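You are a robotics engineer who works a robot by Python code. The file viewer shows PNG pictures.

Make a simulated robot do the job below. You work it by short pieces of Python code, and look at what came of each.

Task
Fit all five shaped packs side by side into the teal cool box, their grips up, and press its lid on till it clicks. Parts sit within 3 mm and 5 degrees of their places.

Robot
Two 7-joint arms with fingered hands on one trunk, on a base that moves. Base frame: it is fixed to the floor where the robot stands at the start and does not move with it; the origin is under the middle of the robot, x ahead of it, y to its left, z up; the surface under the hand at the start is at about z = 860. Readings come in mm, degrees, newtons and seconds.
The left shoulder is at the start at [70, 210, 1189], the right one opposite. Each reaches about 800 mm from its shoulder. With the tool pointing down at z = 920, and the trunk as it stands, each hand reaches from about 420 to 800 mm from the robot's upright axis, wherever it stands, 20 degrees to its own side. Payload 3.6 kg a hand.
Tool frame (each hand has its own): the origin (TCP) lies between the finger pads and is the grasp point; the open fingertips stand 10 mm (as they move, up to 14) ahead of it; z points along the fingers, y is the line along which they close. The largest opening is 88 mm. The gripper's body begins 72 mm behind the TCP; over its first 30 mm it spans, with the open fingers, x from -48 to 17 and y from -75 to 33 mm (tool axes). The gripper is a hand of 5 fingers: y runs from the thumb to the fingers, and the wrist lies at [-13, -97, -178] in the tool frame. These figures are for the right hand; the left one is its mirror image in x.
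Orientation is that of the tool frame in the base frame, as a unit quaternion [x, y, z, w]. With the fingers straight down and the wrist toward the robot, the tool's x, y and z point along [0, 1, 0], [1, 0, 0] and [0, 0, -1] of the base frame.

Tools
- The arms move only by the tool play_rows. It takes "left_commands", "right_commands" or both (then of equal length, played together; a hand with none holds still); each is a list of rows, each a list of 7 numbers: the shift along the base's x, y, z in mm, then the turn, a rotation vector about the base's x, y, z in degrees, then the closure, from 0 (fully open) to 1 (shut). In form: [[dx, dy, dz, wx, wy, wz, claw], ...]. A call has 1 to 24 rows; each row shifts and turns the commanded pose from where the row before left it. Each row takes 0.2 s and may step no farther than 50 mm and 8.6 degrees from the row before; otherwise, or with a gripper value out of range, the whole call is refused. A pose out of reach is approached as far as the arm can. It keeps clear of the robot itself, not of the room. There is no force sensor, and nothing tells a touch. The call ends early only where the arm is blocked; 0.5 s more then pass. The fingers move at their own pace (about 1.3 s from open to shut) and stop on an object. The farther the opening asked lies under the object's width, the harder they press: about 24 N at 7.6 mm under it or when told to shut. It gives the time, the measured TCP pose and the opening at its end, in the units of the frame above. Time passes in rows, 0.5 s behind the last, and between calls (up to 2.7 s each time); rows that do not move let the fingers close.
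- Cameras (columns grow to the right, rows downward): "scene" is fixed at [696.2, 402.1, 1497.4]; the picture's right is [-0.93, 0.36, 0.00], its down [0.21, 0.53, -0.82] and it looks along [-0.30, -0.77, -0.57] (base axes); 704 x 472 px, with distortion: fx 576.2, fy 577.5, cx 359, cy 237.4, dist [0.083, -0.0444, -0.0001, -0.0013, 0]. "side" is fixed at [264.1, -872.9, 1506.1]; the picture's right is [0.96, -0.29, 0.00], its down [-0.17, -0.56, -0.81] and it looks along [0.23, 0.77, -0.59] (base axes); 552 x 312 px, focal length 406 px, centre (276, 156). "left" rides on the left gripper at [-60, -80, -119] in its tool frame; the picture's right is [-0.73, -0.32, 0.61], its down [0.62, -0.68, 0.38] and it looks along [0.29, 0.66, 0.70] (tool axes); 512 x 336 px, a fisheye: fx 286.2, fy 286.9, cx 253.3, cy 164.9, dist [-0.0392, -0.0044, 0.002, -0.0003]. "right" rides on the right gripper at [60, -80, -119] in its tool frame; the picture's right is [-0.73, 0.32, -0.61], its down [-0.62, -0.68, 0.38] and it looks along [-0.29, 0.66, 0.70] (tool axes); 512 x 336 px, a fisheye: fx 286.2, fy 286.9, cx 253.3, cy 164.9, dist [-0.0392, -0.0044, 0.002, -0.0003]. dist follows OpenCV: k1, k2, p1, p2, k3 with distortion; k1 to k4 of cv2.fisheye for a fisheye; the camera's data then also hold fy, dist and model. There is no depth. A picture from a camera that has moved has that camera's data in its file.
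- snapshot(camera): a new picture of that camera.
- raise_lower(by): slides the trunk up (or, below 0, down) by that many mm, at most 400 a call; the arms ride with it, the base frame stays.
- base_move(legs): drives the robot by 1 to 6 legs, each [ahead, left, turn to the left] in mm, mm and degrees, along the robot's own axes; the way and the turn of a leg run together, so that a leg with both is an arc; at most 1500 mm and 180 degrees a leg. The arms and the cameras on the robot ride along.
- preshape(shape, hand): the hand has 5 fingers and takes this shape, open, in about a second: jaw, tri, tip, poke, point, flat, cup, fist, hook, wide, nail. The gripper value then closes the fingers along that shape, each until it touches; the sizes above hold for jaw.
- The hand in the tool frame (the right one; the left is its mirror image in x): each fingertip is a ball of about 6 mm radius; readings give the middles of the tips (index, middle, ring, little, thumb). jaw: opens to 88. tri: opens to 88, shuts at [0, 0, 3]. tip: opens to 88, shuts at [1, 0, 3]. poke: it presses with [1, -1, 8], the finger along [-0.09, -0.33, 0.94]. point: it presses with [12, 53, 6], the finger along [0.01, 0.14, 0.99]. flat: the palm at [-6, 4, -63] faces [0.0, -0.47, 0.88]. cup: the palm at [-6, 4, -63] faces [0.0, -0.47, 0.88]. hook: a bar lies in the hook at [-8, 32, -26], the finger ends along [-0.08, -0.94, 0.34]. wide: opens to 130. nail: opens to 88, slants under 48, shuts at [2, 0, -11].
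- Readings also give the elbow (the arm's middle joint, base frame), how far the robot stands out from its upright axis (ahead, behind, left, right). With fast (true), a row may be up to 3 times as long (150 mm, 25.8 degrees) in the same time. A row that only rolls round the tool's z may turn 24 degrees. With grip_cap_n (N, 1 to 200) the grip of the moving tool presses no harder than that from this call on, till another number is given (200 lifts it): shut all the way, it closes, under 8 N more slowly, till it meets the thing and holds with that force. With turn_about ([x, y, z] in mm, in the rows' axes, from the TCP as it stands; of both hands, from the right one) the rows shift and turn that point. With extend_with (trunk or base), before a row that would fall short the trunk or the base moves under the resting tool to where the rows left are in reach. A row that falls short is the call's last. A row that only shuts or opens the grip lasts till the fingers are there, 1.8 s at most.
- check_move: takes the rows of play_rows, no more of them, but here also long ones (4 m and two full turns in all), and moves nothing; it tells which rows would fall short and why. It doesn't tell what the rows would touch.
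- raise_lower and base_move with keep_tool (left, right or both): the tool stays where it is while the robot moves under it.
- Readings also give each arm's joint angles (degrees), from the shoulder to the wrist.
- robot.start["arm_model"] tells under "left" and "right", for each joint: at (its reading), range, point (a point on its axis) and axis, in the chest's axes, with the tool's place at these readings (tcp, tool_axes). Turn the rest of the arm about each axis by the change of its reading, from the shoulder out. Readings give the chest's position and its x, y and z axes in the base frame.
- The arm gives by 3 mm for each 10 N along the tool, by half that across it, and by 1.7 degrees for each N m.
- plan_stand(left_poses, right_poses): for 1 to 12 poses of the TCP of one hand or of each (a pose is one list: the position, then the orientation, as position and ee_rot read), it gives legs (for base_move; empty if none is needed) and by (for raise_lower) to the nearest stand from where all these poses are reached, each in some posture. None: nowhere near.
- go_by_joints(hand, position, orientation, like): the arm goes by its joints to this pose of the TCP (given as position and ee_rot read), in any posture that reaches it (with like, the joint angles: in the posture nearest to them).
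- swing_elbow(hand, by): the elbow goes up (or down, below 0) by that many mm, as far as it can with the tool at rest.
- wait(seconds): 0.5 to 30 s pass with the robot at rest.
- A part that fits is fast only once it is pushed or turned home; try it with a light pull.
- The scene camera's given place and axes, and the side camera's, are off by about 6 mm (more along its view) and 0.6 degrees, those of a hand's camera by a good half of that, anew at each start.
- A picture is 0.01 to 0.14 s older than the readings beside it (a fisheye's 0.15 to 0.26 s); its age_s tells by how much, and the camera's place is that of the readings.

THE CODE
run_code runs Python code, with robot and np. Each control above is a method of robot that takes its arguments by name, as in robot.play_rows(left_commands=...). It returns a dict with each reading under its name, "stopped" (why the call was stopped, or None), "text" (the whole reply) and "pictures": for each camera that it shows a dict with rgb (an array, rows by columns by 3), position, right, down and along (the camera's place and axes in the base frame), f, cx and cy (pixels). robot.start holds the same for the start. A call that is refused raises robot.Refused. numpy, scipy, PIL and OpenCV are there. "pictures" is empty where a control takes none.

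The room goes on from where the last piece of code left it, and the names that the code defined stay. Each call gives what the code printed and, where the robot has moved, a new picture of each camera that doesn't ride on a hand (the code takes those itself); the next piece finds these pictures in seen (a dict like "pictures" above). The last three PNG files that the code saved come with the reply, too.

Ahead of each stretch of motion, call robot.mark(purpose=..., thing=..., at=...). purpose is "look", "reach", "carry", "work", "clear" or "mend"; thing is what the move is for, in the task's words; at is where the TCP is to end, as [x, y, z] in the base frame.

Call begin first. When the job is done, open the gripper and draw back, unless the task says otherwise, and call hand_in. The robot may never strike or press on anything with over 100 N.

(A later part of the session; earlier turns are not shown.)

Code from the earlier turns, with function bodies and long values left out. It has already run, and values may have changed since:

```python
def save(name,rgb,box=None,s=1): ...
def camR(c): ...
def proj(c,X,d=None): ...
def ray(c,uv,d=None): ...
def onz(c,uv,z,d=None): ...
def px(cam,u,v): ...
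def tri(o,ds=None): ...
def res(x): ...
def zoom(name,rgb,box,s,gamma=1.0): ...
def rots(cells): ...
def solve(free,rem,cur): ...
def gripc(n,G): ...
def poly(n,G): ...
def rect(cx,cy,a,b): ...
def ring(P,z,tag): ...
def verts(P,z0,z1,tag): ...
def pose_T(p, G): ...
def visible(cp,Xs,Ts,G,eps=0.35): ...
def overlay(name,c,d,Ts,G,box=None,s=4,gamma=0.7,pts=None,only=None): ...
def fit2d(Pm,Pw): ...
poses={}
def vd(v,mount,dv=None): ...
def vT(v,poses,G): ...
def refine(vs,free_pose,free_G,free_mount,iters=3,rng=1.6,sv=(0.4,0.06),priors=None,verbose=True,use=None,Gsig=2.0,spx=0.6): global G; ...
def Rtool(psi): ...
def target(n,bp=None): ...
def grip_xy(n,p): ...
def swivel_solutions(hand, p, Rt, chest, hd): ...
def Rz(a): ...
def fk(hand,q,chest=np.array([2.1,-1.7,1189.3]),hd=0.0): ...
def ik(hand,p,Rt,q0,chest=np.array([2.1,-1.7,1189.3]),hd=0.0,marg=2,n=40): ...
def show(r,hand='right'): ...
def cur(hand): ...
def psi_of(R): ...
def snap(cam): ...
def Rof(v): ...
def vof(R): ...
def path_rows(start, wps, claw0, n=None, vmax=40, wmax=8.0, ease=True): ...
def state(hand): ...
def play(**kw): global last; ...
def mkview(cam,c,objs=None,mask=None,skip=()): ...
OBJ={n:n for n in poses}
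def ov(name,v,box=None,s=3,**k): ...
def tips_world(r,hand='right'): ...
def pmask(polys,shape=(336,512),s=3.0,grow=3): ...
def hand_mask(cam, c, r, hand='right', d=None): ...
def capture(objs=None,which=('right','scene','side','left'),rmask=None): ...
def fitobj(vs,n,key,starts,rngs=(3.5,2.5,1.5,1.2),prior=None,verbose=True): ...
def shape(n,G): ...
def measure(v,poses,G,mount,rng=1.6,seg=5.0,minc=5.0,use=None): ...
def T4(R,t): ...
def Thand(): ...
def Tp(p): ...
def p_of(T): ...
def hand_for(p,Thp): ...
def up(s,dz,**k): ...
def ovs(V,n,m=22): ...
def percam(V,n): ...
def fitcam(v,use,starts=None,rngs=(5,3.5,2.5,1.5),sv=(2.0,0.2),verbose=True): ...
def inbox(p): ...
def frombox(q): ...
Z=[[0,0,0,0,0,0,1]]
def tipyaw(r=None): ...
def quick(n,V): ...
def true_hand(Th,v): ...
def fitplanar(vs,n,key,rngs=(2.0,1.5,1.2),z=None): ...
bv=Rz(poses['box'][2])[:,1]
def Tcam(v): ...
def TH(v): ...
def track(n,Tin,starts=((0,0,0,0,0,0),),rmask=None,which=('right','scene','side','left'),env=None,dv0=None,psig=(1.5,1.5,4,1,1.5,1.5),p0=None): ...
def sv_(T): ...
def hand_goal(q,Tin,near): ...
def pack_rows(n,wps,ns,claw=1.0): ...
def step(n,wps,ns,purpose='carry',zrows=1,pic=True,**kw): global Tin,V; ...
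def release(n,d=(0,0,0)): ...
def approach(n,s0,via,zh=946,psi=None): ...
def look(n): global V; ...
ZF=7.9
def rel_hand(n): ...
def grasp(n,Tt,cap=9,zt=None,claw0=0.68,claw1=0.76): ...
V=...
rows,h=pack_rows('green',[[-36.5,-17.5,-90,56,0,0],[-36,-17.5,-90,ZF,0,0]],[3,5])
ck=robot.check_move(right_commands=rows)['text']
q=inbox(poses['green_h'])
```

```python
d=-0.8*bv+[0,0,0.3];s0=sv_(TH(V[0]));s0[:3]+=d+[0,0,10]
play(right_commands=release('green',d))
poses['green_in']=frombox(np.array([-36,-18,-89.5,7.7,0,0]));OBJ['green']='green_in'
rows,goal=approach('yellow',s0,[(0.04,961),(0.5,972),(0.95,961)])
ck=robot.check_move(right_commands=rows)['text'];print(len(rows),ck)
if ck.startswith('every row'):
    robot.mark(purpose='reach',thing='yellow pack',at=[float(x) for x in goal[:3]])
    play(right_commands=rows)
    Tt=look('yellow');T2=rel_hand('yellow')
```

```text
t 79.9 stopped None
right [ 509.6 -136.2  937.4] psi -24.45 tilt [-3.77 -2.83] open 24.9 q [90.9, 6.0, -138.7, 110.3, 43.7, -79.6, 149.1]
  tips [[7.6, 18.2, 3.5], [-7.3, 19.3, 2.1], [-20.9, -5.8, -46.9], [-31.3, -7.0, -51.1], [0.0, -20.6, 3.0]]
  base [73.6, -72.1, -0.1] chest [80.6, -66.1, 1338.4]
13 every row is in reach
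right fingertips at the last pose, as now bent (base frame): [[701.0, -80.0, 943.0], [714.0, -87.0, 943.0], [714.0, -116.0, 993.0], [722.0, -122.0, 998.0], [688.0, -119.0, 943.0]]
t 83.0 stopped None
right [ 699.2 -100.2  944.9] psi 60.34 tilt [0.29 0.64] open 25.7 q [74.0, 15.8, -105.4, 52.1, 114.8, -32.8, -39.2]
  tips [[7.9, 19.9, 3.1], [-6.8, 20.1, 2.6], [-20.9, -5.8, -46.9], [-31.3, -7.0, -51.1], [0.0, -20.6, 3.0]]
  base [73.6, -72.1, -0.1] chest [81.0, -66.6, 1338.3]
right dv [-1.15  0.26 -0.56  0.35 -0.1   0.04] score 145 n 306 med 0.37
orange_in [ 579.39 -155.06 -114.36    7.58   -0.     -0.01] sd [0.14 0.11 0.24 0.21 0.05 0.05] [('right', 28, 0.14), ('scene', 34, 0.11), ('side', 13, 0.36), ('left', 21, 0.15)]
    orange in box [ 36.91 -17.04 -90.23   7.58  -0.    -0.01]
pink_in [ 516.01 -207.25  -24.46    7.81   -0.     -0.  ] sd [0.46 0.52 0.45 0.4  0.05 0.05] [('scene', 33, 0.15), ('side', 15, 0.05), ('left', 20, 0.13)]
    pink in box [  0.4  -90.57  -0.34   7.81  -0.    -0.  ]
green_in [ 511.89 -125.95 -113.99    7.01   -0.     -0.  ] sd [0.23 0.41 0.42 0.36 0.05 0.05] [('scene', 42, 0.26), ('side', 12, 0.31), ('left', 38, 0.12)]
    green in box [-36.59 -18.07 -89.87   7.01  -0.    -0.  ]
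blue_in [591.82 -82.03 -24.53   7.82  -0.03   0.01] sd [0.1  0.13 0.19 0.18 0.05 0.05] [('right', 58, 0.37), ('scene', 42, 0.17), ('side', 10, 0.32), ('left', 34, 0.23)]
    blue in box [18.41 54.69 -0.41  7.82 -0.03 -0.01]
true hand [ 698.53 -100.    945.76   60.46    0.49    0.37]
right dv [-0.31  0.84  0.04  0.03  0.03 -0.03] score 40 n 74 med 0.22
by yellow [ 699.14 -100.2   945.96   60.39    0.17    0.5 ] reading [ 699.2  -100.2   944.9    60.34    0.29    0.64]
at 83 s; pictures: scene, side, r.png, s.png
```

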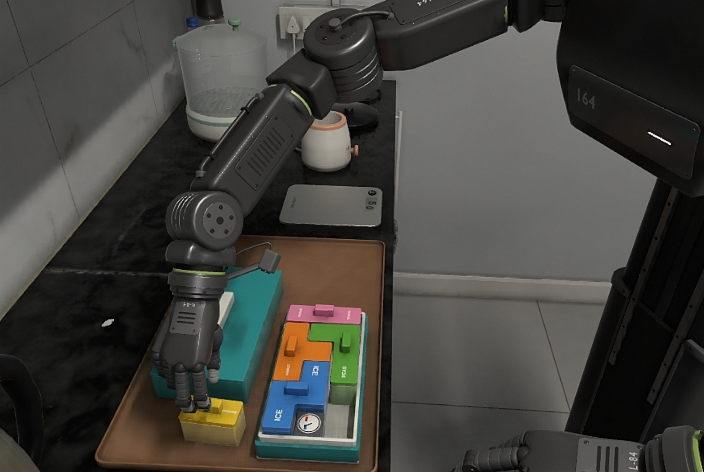

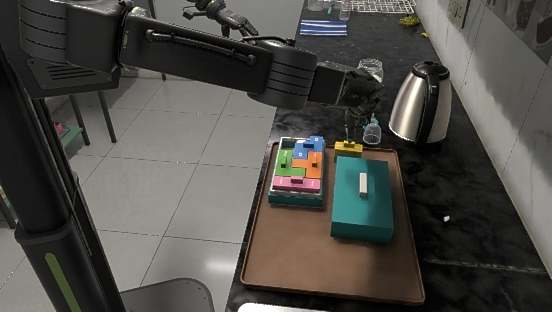

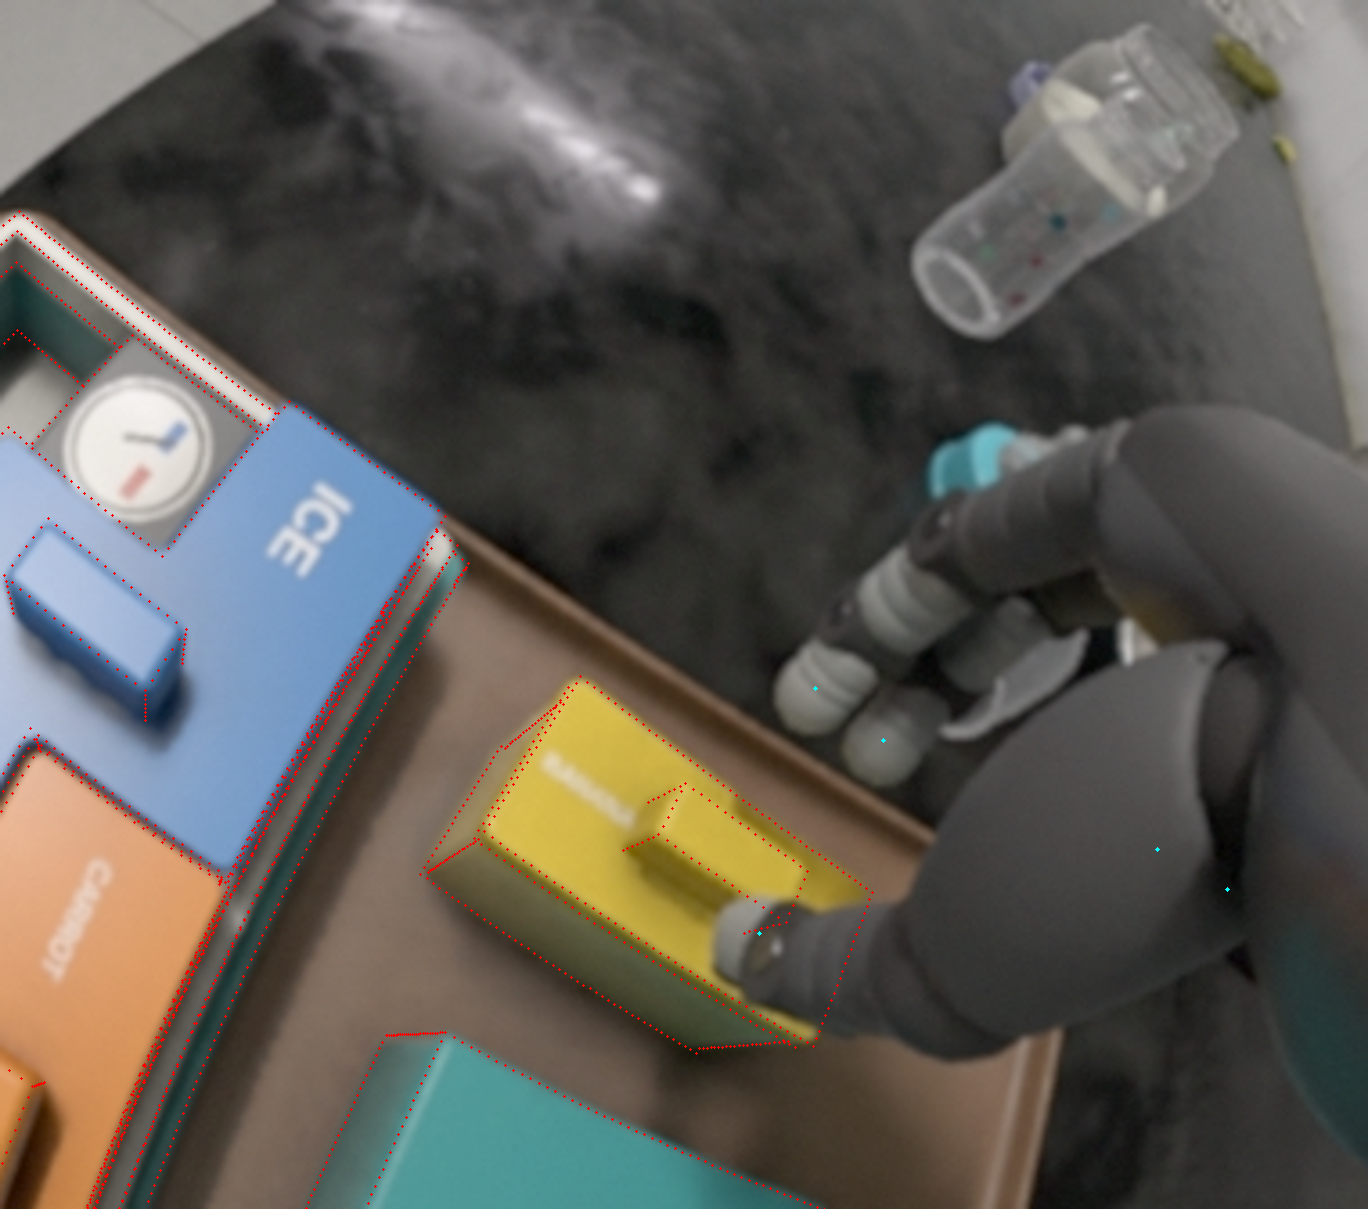

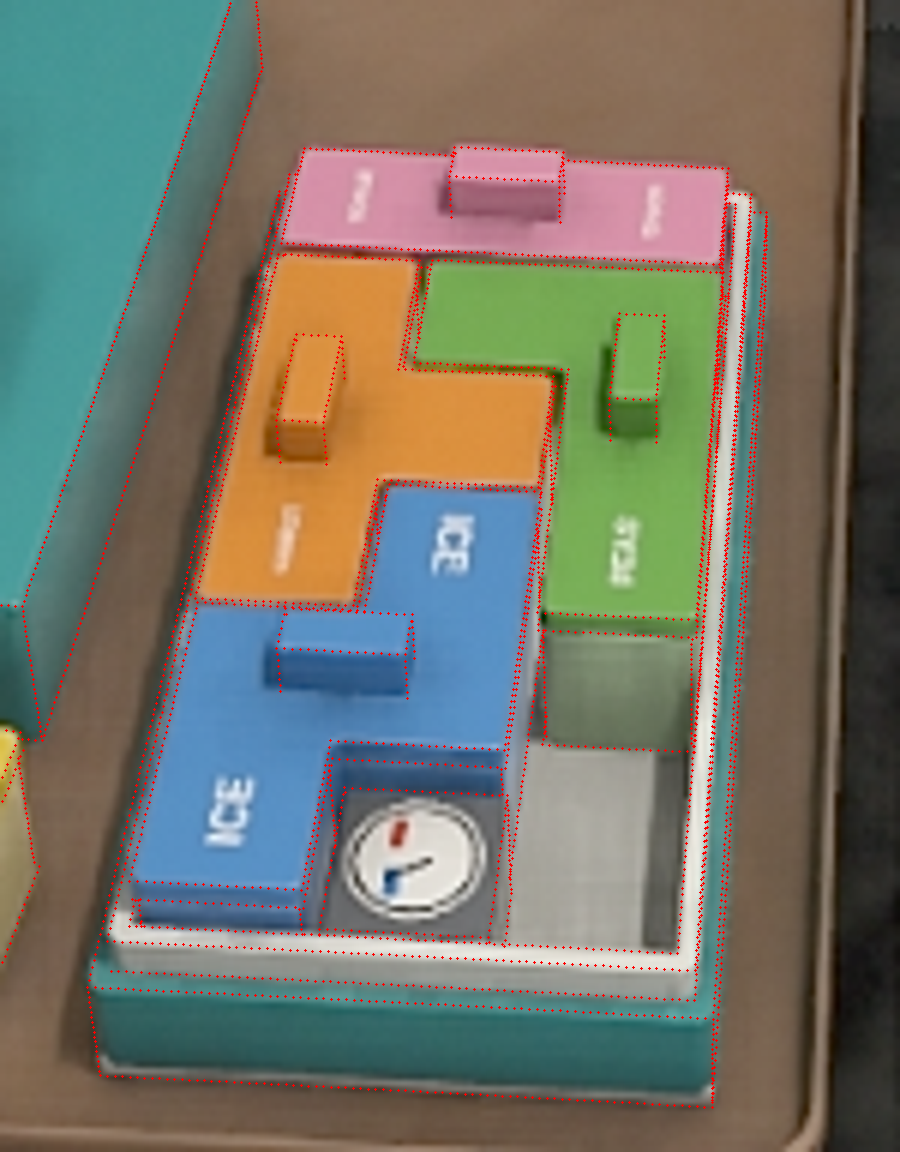

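```python
Tt=T2.copy();Tt[2,3]=0.55*T2[2,3]+0.45*(0.5*cur('right')[0][2]+0.5*goal[2]+0.4);print(Tt[:3,3])
grasp('yellow',Tt,zt=921.3)
V,Tin=track('yellow',np.eye(4),dv0=V[0]['dv'],p0=np.r_[poses['yellow'],0,0,0],starts=[(0,0,a,0,0,0) for a in(-5,0,5)],psig=(3,3,8,1,2,2));print(poses['yellow']);ovs(V,'yellow')
```

```text
[ 699.14 -100.2   945.91]
t 86.1 stopped None
right [ 696.6 -101.7  921.5] psi 60.45 tilt [-0.05  0.25] open 5.6 q [70.6, 14.3, -104.0, 48.7, 114.3, -31.7, -42.0]
  tips [[7.3, 7.8, 4.4], [-6.9, 8.8, 3.5], [-21.0, -4.9, -54.4], [-31.5, -4.9, -57.7], [0.0, -11.5, 1.8]]
  base [73.6, -72.1, -0.1] chest [80.6, -66.5, 1337.6]
tipyaw 4.028263666485144
right dv [-0.26  1.44 -0.24  0.15 -0.22  0.14] score 151 n 264 med 0.28
predicted    [122.32  80.61  -5.63   0.     0.     0.  ]
yellow_h [ 696.54 -102.4   -27.58    0.31   -0.29   -0.88] sd [0.22 0.24 0.26 0.2  0.31 0.31] [('right', 73, 0.15), ('scene', 47, 0.21), ('side', 5, 0.25), ('left', 10, 0.26)]
in box frame [122.31  78.91  -3.45   0.31   0.1   -0.92]  true hand [695.99 -99.59 920.83]
[ 697.25 -100.86  -29.76]
at 86 s; pictures: scene, side, r.png, f.png
```

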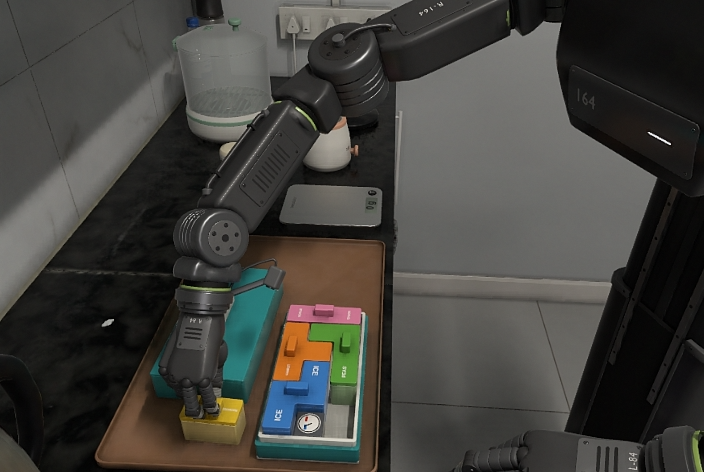

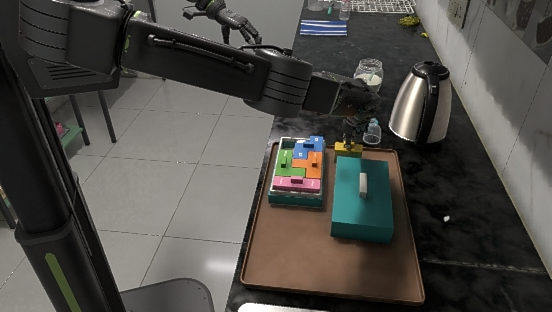

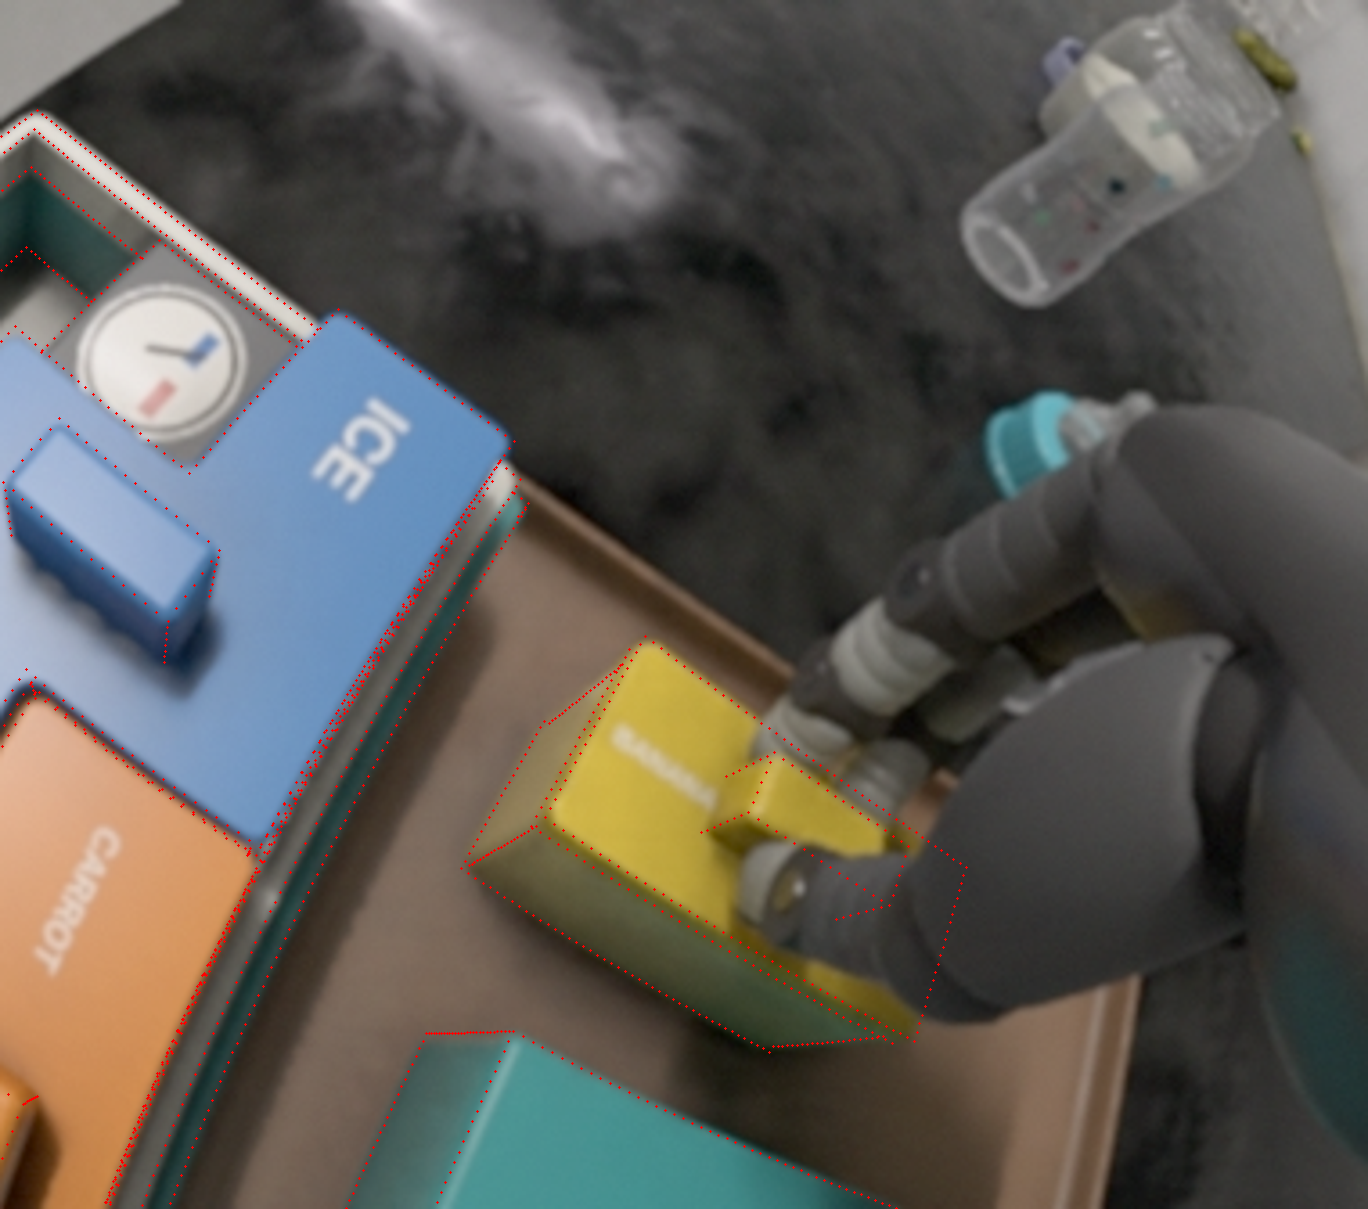

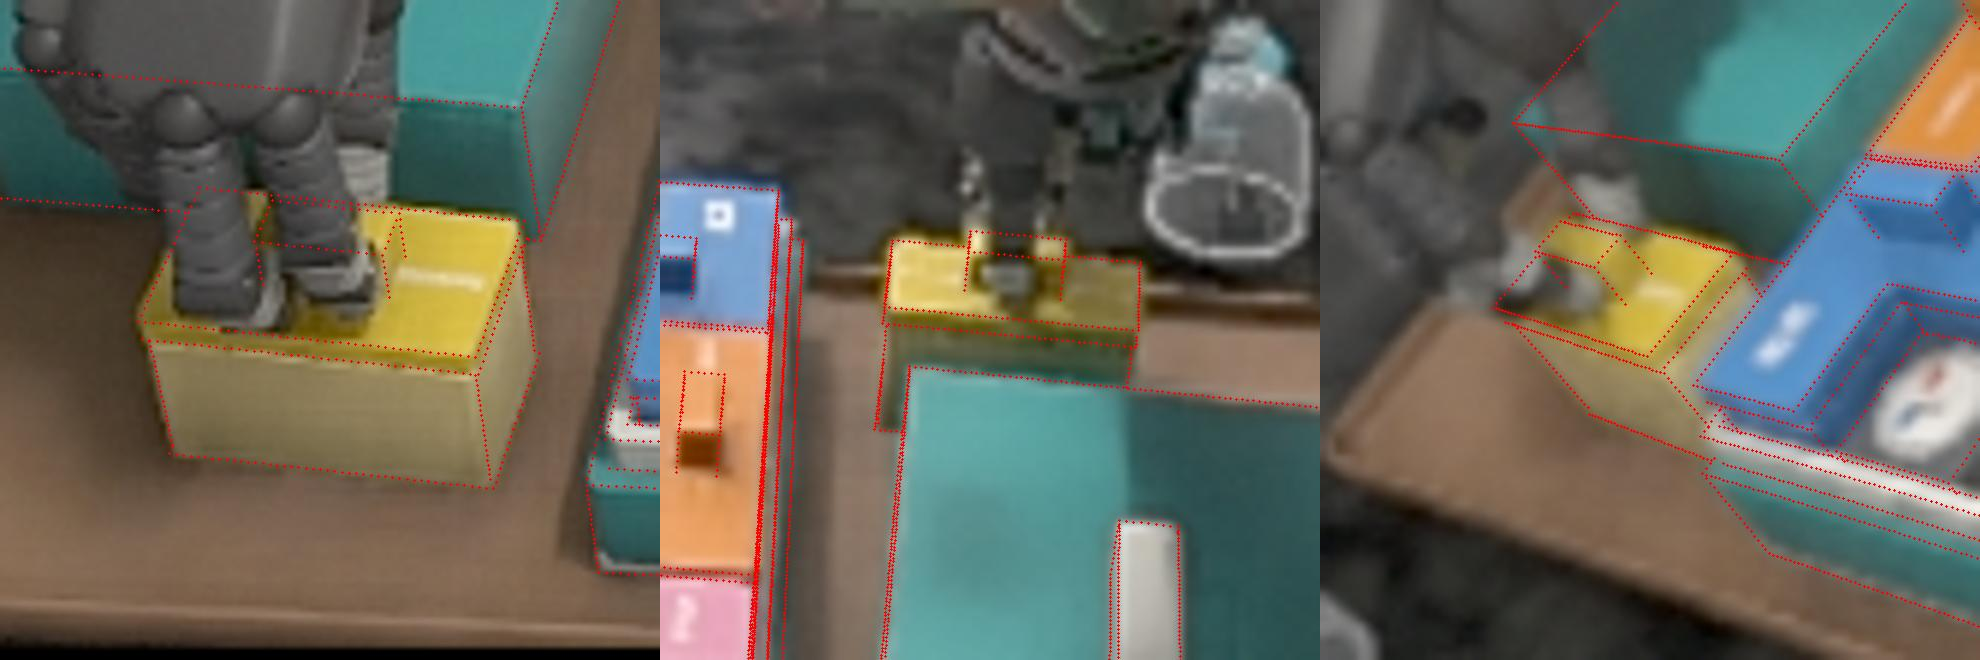

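```python
s0=sv_(TH(V[0]));hv=hand_goal([-36.3,72,-90,61,0,0],Tin,-24);print(s0,hv)
w1=up(s0,42);w2=s0+(hv-s0)*0.10;w2[2]=992;mid=(s0+hv)/2;mid[2]=1002;w4=s0+(hv-s0)*0.96;w4[2]=995;w4[3:]=hv[3:]
rows=path_rows(s0,[[*w,1] for w in (w1,w2,mid,w4,hv)],1.0,vmax=34,wmax=7.5)
ck=robot.check_move(right_commands=rows)['text'];print(len(rows),ck)
if ck.startswith('every row'):
    robot.mark(purpose='carry',thing='yellow pack',at=[float(x) for x in hv[:3]])
    play(right_commands=(rows+Z*2)[:24]);print('tipyaw',tipyaw())
    V,Tin=track('yellow',Tin,starts=[(0,0,a,0,0,0) for a in(-8,-4,0,4,8)],psig=(3,3,8,2,4,4));percam(V,'yellow');ovs(V,'yellow')
```

```text
[695.99 -99.59 920.83  60.62  -0.    -0.25] [551.51 -44.01 981.54 -25.92   0.65  -0.25]
15 every row is in reach
right fingertips at the last pose, as now bent (base frame): [[562.0, -42.0, 978.0], [557.0, -55.0, 979.0], [538.0, -63.0, 1036.0], [534.0, -72.0, 1039.0], [542.0, -40.0, 980.0]]
t 89.7 stopped None
right [552.8 -44.2 983.1] psi -26.40 tilt [ 0.99 -0.73] open 5.5 q [90.6, 1.0, -124.0, 96.9, 54.4, -79.6, 136.1]
  tips [[7.3, 7.8, 4.4], [-6.9, 8.8, 3.5], [-20.7, -4.6, -55.4], [-31.6, -3.8, -59.2], [0.0, -11.5, 1.8]]
  base [73.6, -72.1, -0.1] chest [80.4, -66.9, 1337.6]
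tipyaw 4.028263666485144
right dv [-0.08 -1.04 -0.22 -0.17  0.02  0.08] score 100 n 238 med 0.27
predicted    [-35.34  70.53 -90.43  62.73   0.23  -0.25]
yellow_h [ 548.43  -45.28 -114.55   61.55    0.46    0.46] sd [0.13 0.16 0.21 0.32 0.26 0.2 ] [('right', 104, 0.19), ('scene', 29, 0.31), ('side', 8, 0.18), ('left', 37, 0.35)]
in box frame [-36.22  70.5  -90.42  61.55   0.24   0.61]  true hand [551.47 -45.86 983.28]
right 0.23 yellow_h [ 548.31  -45.13 -114.46   62.16    0.37    0.45] sd [0.16 0.2  0.24 0.51 0.31 0.22] [('right', 105, 0.14)]
scene 0.04 yellow_h [ 547.88  -44.64 -114.13   61.43    0.89    0.32] sd [0.89 1.07 1.23 1.32 0.75 1.03] [('scene', 27, 0.1)]
side 0.02 yellow_h [ 548.1   -45.99 -114.68   60.92    1.92   -0.02] sd [1.21 1.82 2.6  1.42 2.57 2.32] [('side', 8, 0.11)]
left 0.19 yellow_h [ 548.    -45.19 -114.57   61.47    0.17    0.03] sd [0.75 1.16 1.35 0.97 0.98 0.86] [('left', 40, 0.14)]
at 90 s; pictures: scene, side, r.png, f.png
```

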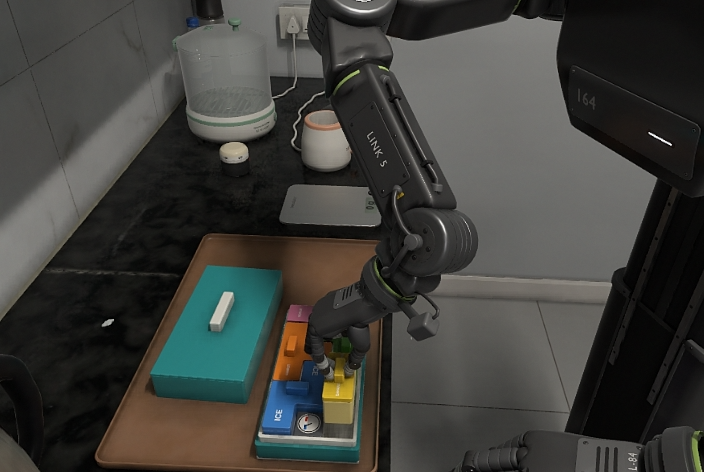

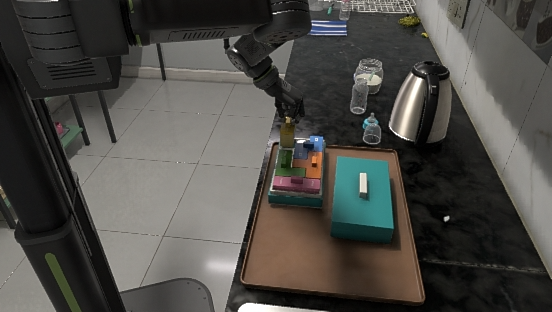

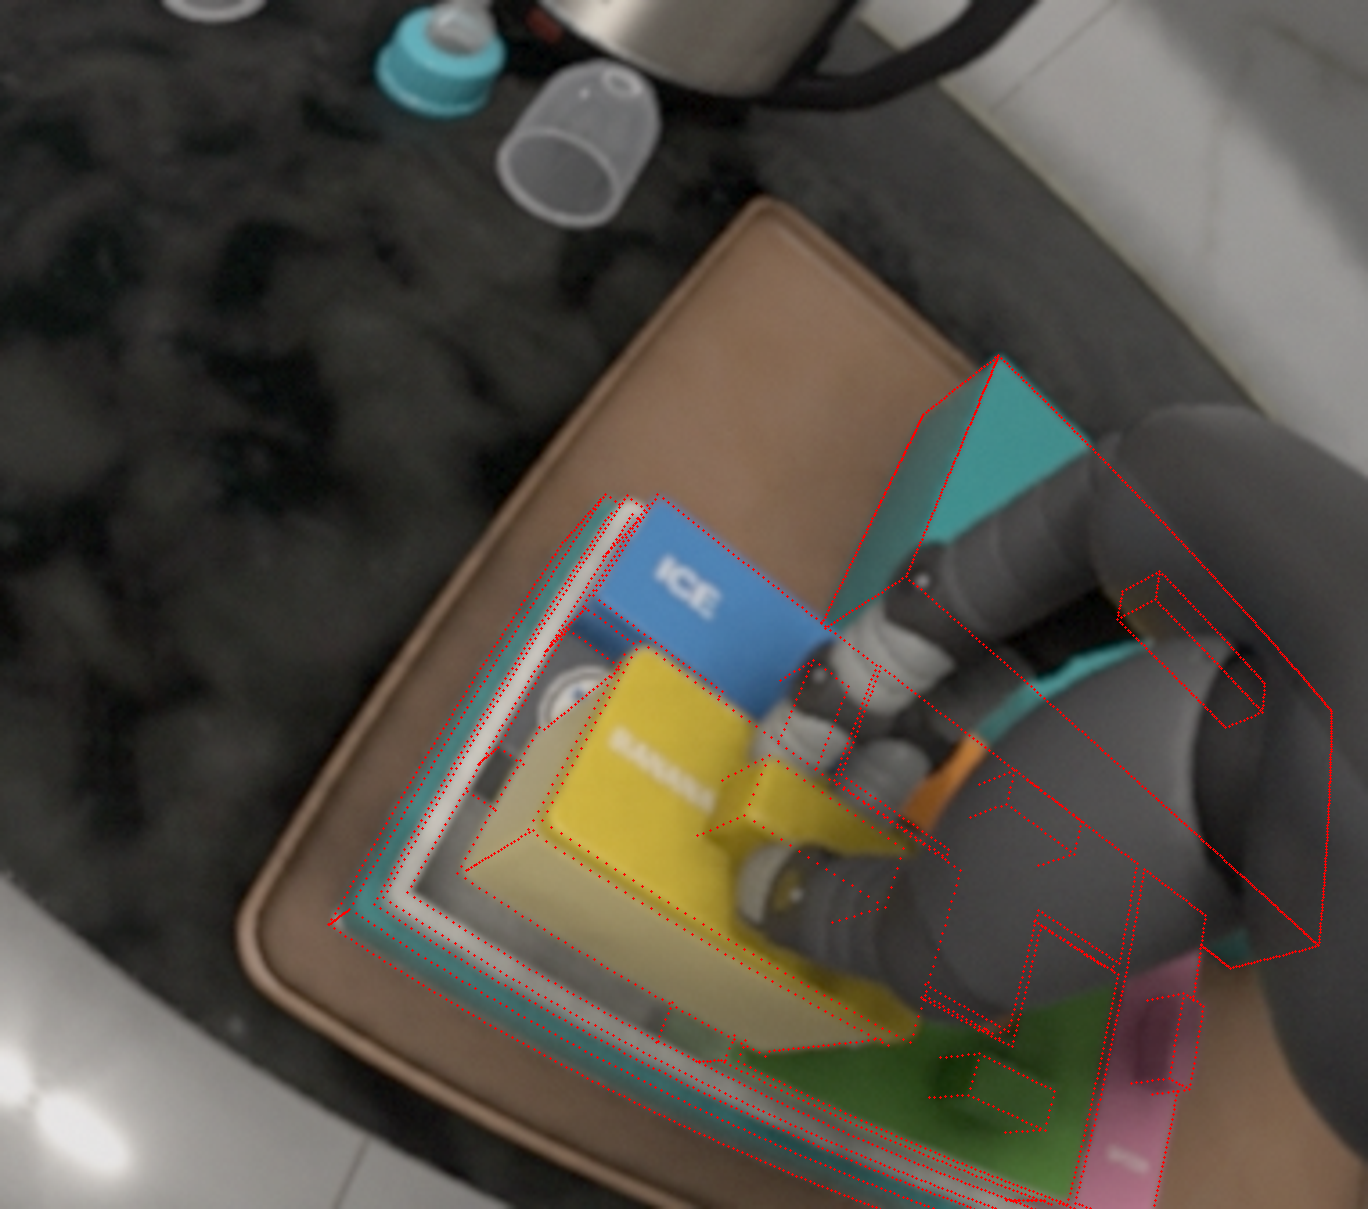

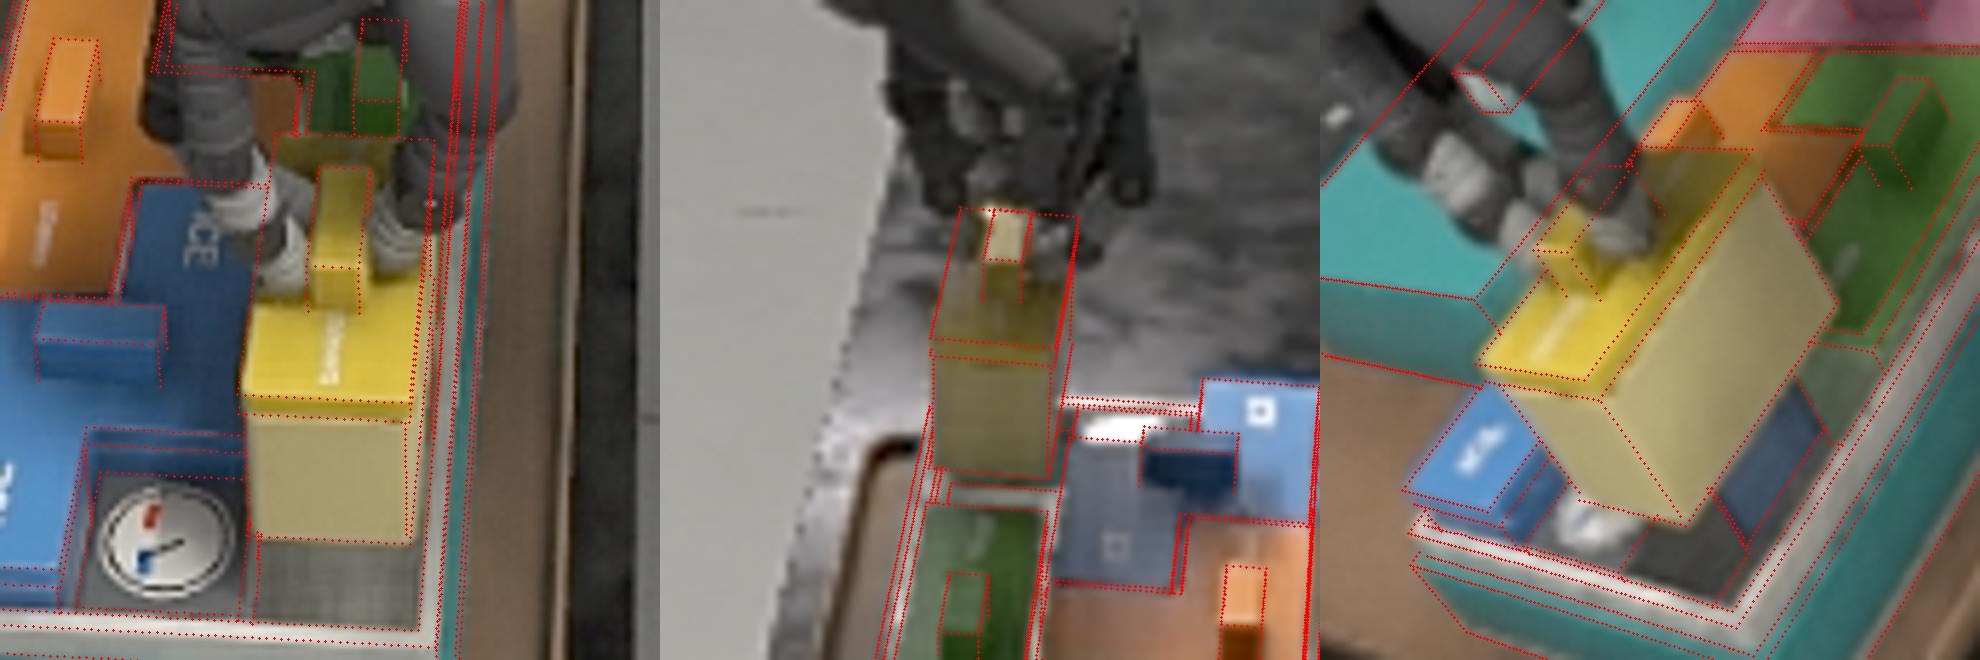

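```python
step('yellow',[[-36.8,73.0,-90,55,0,0],[-36.3,72.5,-90,43.5,0,0]],[1,2],pic=False,psig=(1.5,1.5,3,1,0.6,0.6))
q=inbox(poses['yellow_h'])
if abs(q[3]-43.5)<2 and abs(q[2]+90)<1.5 and abs(q[0]+36)<1.8 and abs(q[1]-72)<2 and np.abs(q[4:]).max()<1.3:
    step('yellow',[[-35.8,71.7,-90,40.5,0,0],[-35.9,71.8,-90,31,0,0]],[1,1],psig=(1.5,1.5,3,1,0.6,0.6))
else: ovs(V,'yellow')
```

```text
hand to [551.77 -43.53 965.26 -25.93   0.29  -1.03]
t 90.7 stopped None
right [552.8 -43.7 966.4] psi -25.83 tilt [ 0.23 -0.8 ] open 5.5 q [88.2, -0.4, -125.2, 94.3, 52.8, -79.1, 135.9]
  tips [[7.3, 7.8, 4.4], [-6.9, 8.8, 3.5], [-20.7, -4.6, -55.4], [-31.6, -3.8, -59.2], [0.0, -11.5, 1.8]]
  base [73.6, -72.1, -0.1] chest [80.2, -66.8, 1337.6]
right dv [ 0.08 -0.02  0.84 -0.09  0.05 -0.04] score 124 n 283 med 0.27
predicted    [-37.03  71.79 -89.92  44.47  -0.4    0.19]
yellow_h [ 548.26  -43.66 -114.11   44.6    -0.4     0.4 ] sd [0.12 0.17 0.19 0.32 0.23 0.17] [('right', 109, 0.16), ('scene', 26, 0.38), ('side', 5, 0.87), ('left', 40, 0.24)]
in box frame [-37.03  71.9  -89.98  44.6   -0.53   0.21]  true hand [551.15 -43.59 966.21]
hand to [551.74 -44.54 952.62 -25.87   0.4   -1.1 ]
t 92.4 stopped None
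right [552.3 -44.2 951.4] psi -25.74 tilt [ 0.61 -0.97] open 5.5 q [86.2, -0.5, -126.1, 92.7, 50.9, -78.0, 136.5]
  tips [[7.3, 7.8, 4.4], [-6.9, 8.8, 3.5], [-20.7, -4.6, -55.4], [-31.6, -3.8, -59.2], [0.0, -11.5, 1.8]]
  base [73.6, -72.1, -0.1] chest [80.2, -66.8, 1337.6]
right dv [ 0.18 -1.5   0.32 -0.03  0.06 -0.1 ] score 129 n 273 med 0.26
predicted    [-36.88  70.75 -89.98  29.05   0.03   0.29]
yellow_h [ 548.06  -44.52 -114.05   29.22    0.15    0.13] sd [0.25 0.32 0.24 0.37 0.4  0.32] [('right', 83, 0.27), ('scene', 25, 0.58), ('side', 5, 0.61), ('left', 29, 0.23)]
in box frame [-36.87  71.04 -89.92  29.22   0.08   0.18]  true hand [550.67 -45.23 950.66]
at 92 s; pictures: scene, side, r.png, f.png
```

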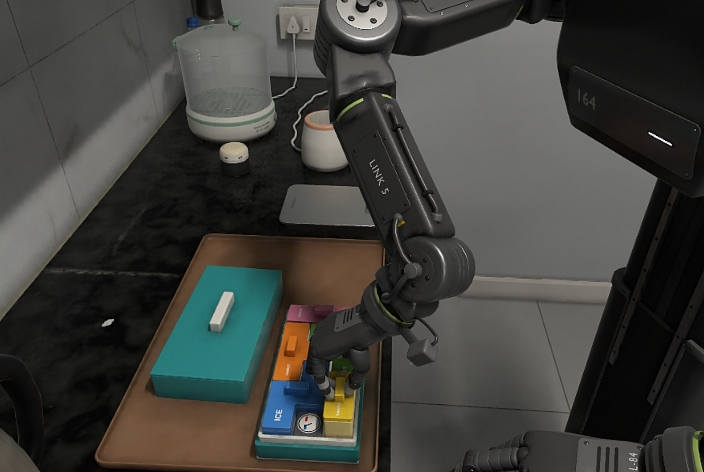

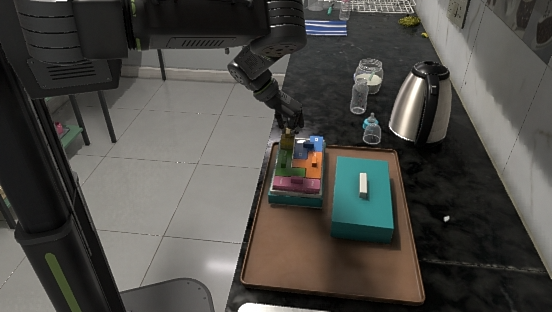

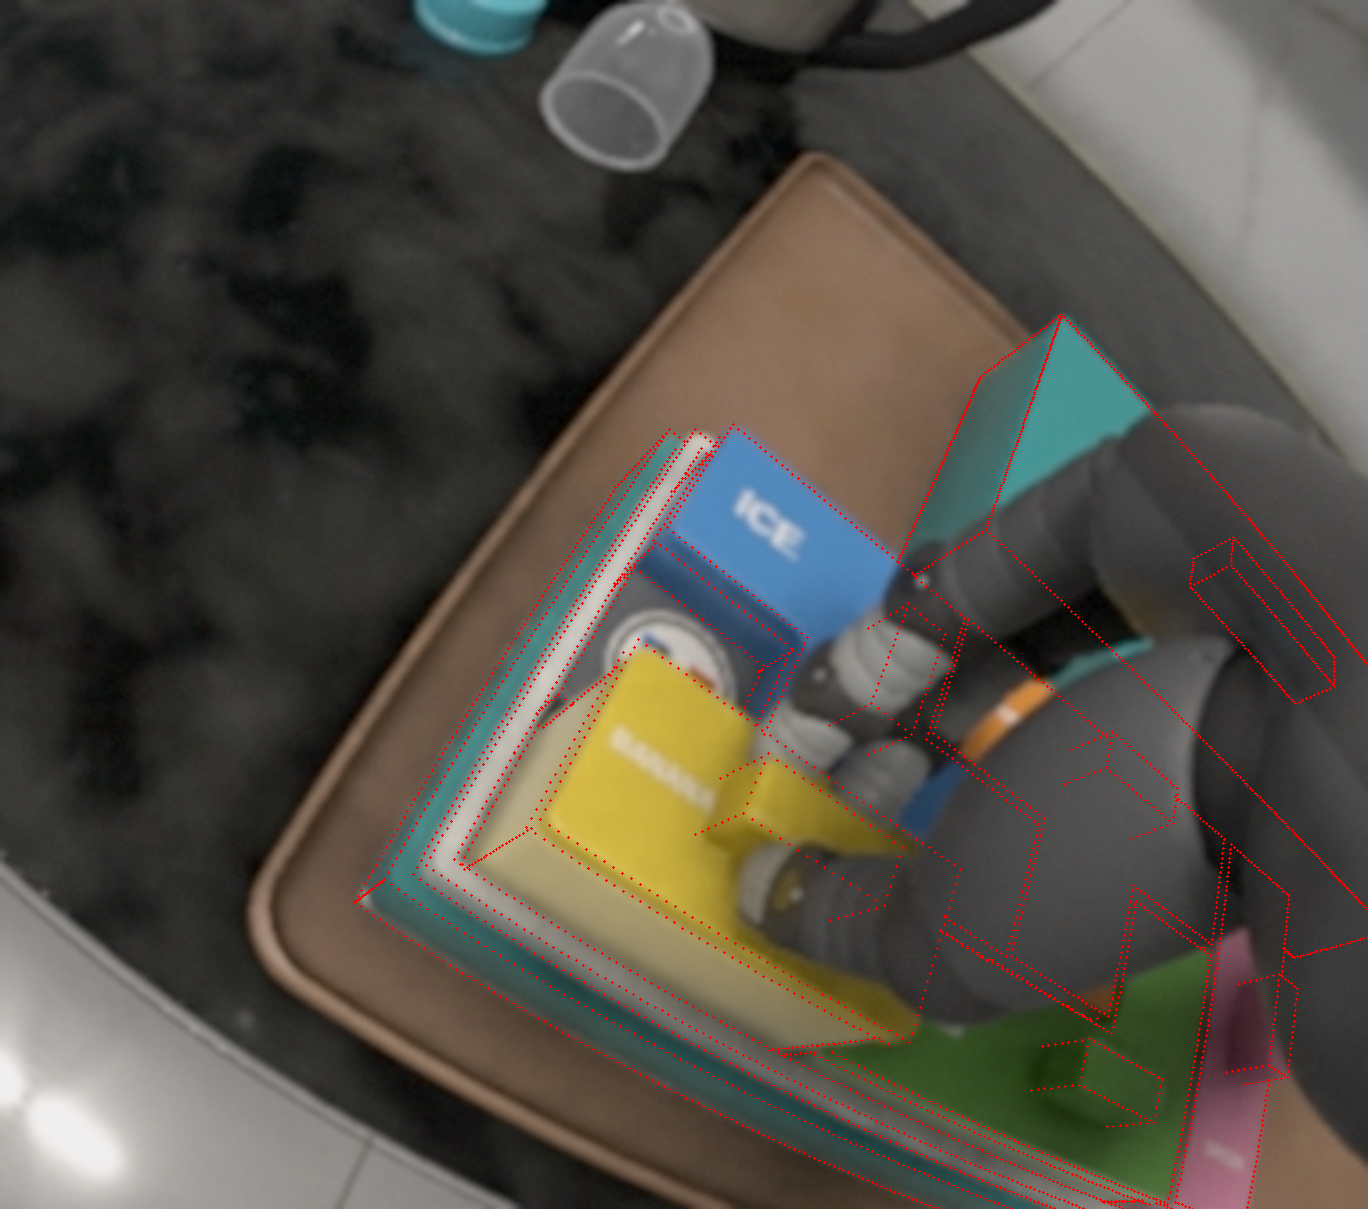

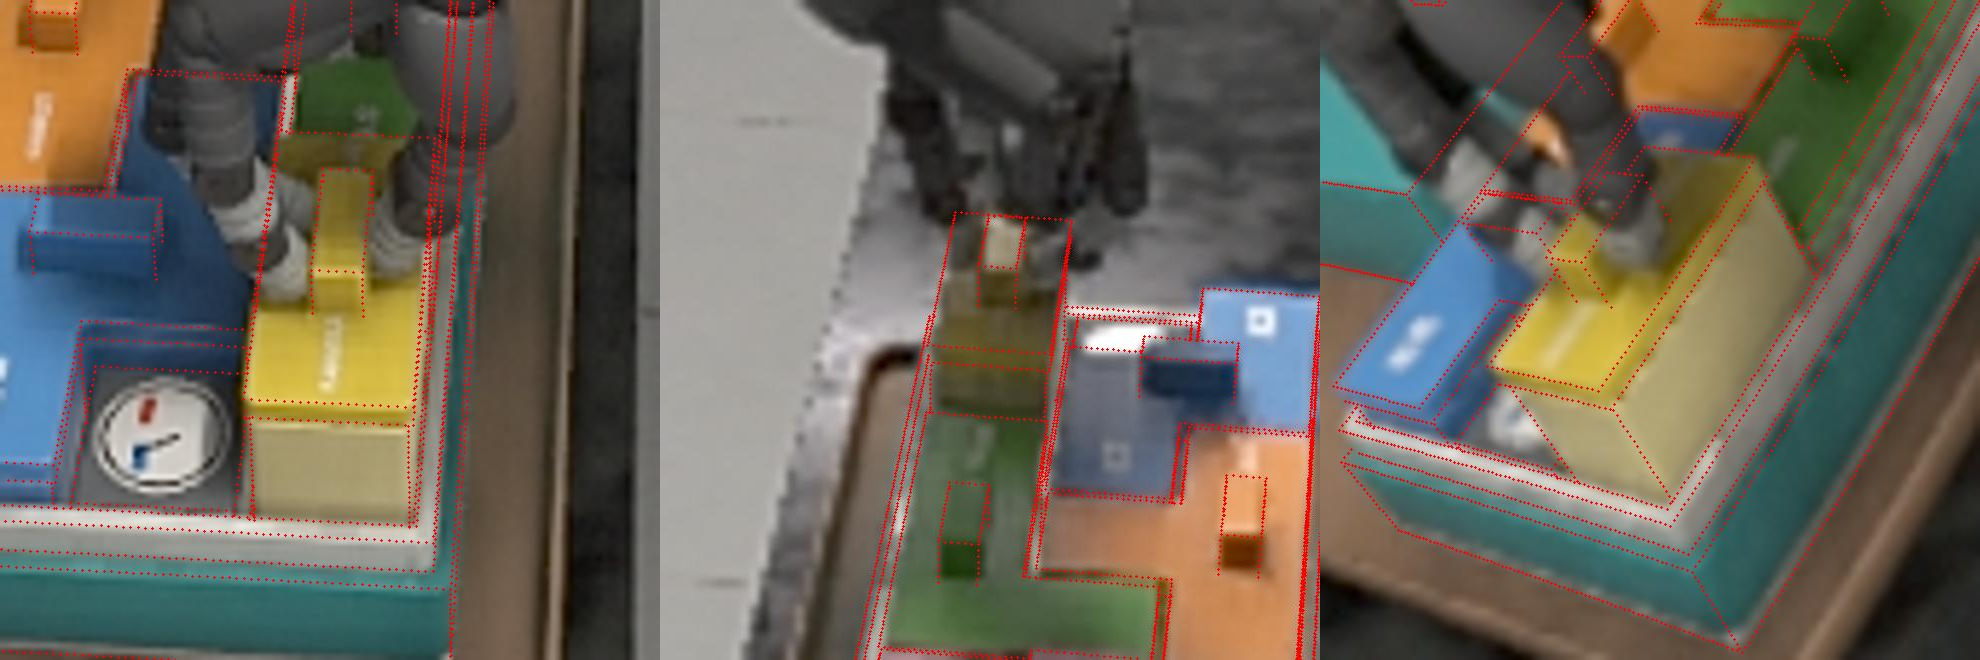

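```python
step('yellow',[[-36,72,-90,17,0,0],[-36,72,-90,ZF,0,0]],[2,2],psig=(1.5,1.5,3,1,0.4,0.4))
```

```text
hand to [551.72 -44.57 929.35 -25.93   0.4   -0.98]
t 93.6 stopped None
right [553.6 -44.4 930.3] psi -25.68 tilt [ 0.44 -1.35] open 5.5 q [83.3, -1.4, -127.3, 89.4, 48.7, -76.9, 136.6]
  tips [[7.3, 7.8, 4.4], [-6.9, 8.8, 3.5], [-20.7, -4.6, -55.4], [-31.6, -3.8, -59.2], [0.0, -11.5, 1.8]]
  base [73.6, -72.1, -0.1] chest [79.9, -66.7, 1337.6]
right dv [ 0.64 -0.68 -0.31  0.01  0.08 -0.08] score 165 n 300 med 0.22
predicted    [-33.93  71.65 -89.95   8.37  -0.05  -0.28]
yellow_h [ 550.69  -45.47 -113.99    8.26   -0.3    -0.15] sd [0.32 0.36 0.27 0.44 0.32 0.33] [('right', 75, 0.37), ('scene', 17, 0.47), ('side', 2, 0.32), ('left', 21, 0.37)]
in box frame [-34.07  71.25 -89.87   8.26  -0.21  -0.26]  true hand [553.24 -45.57 929.83]
at 94 s; pictures: scene, side, r.png, f.png
```

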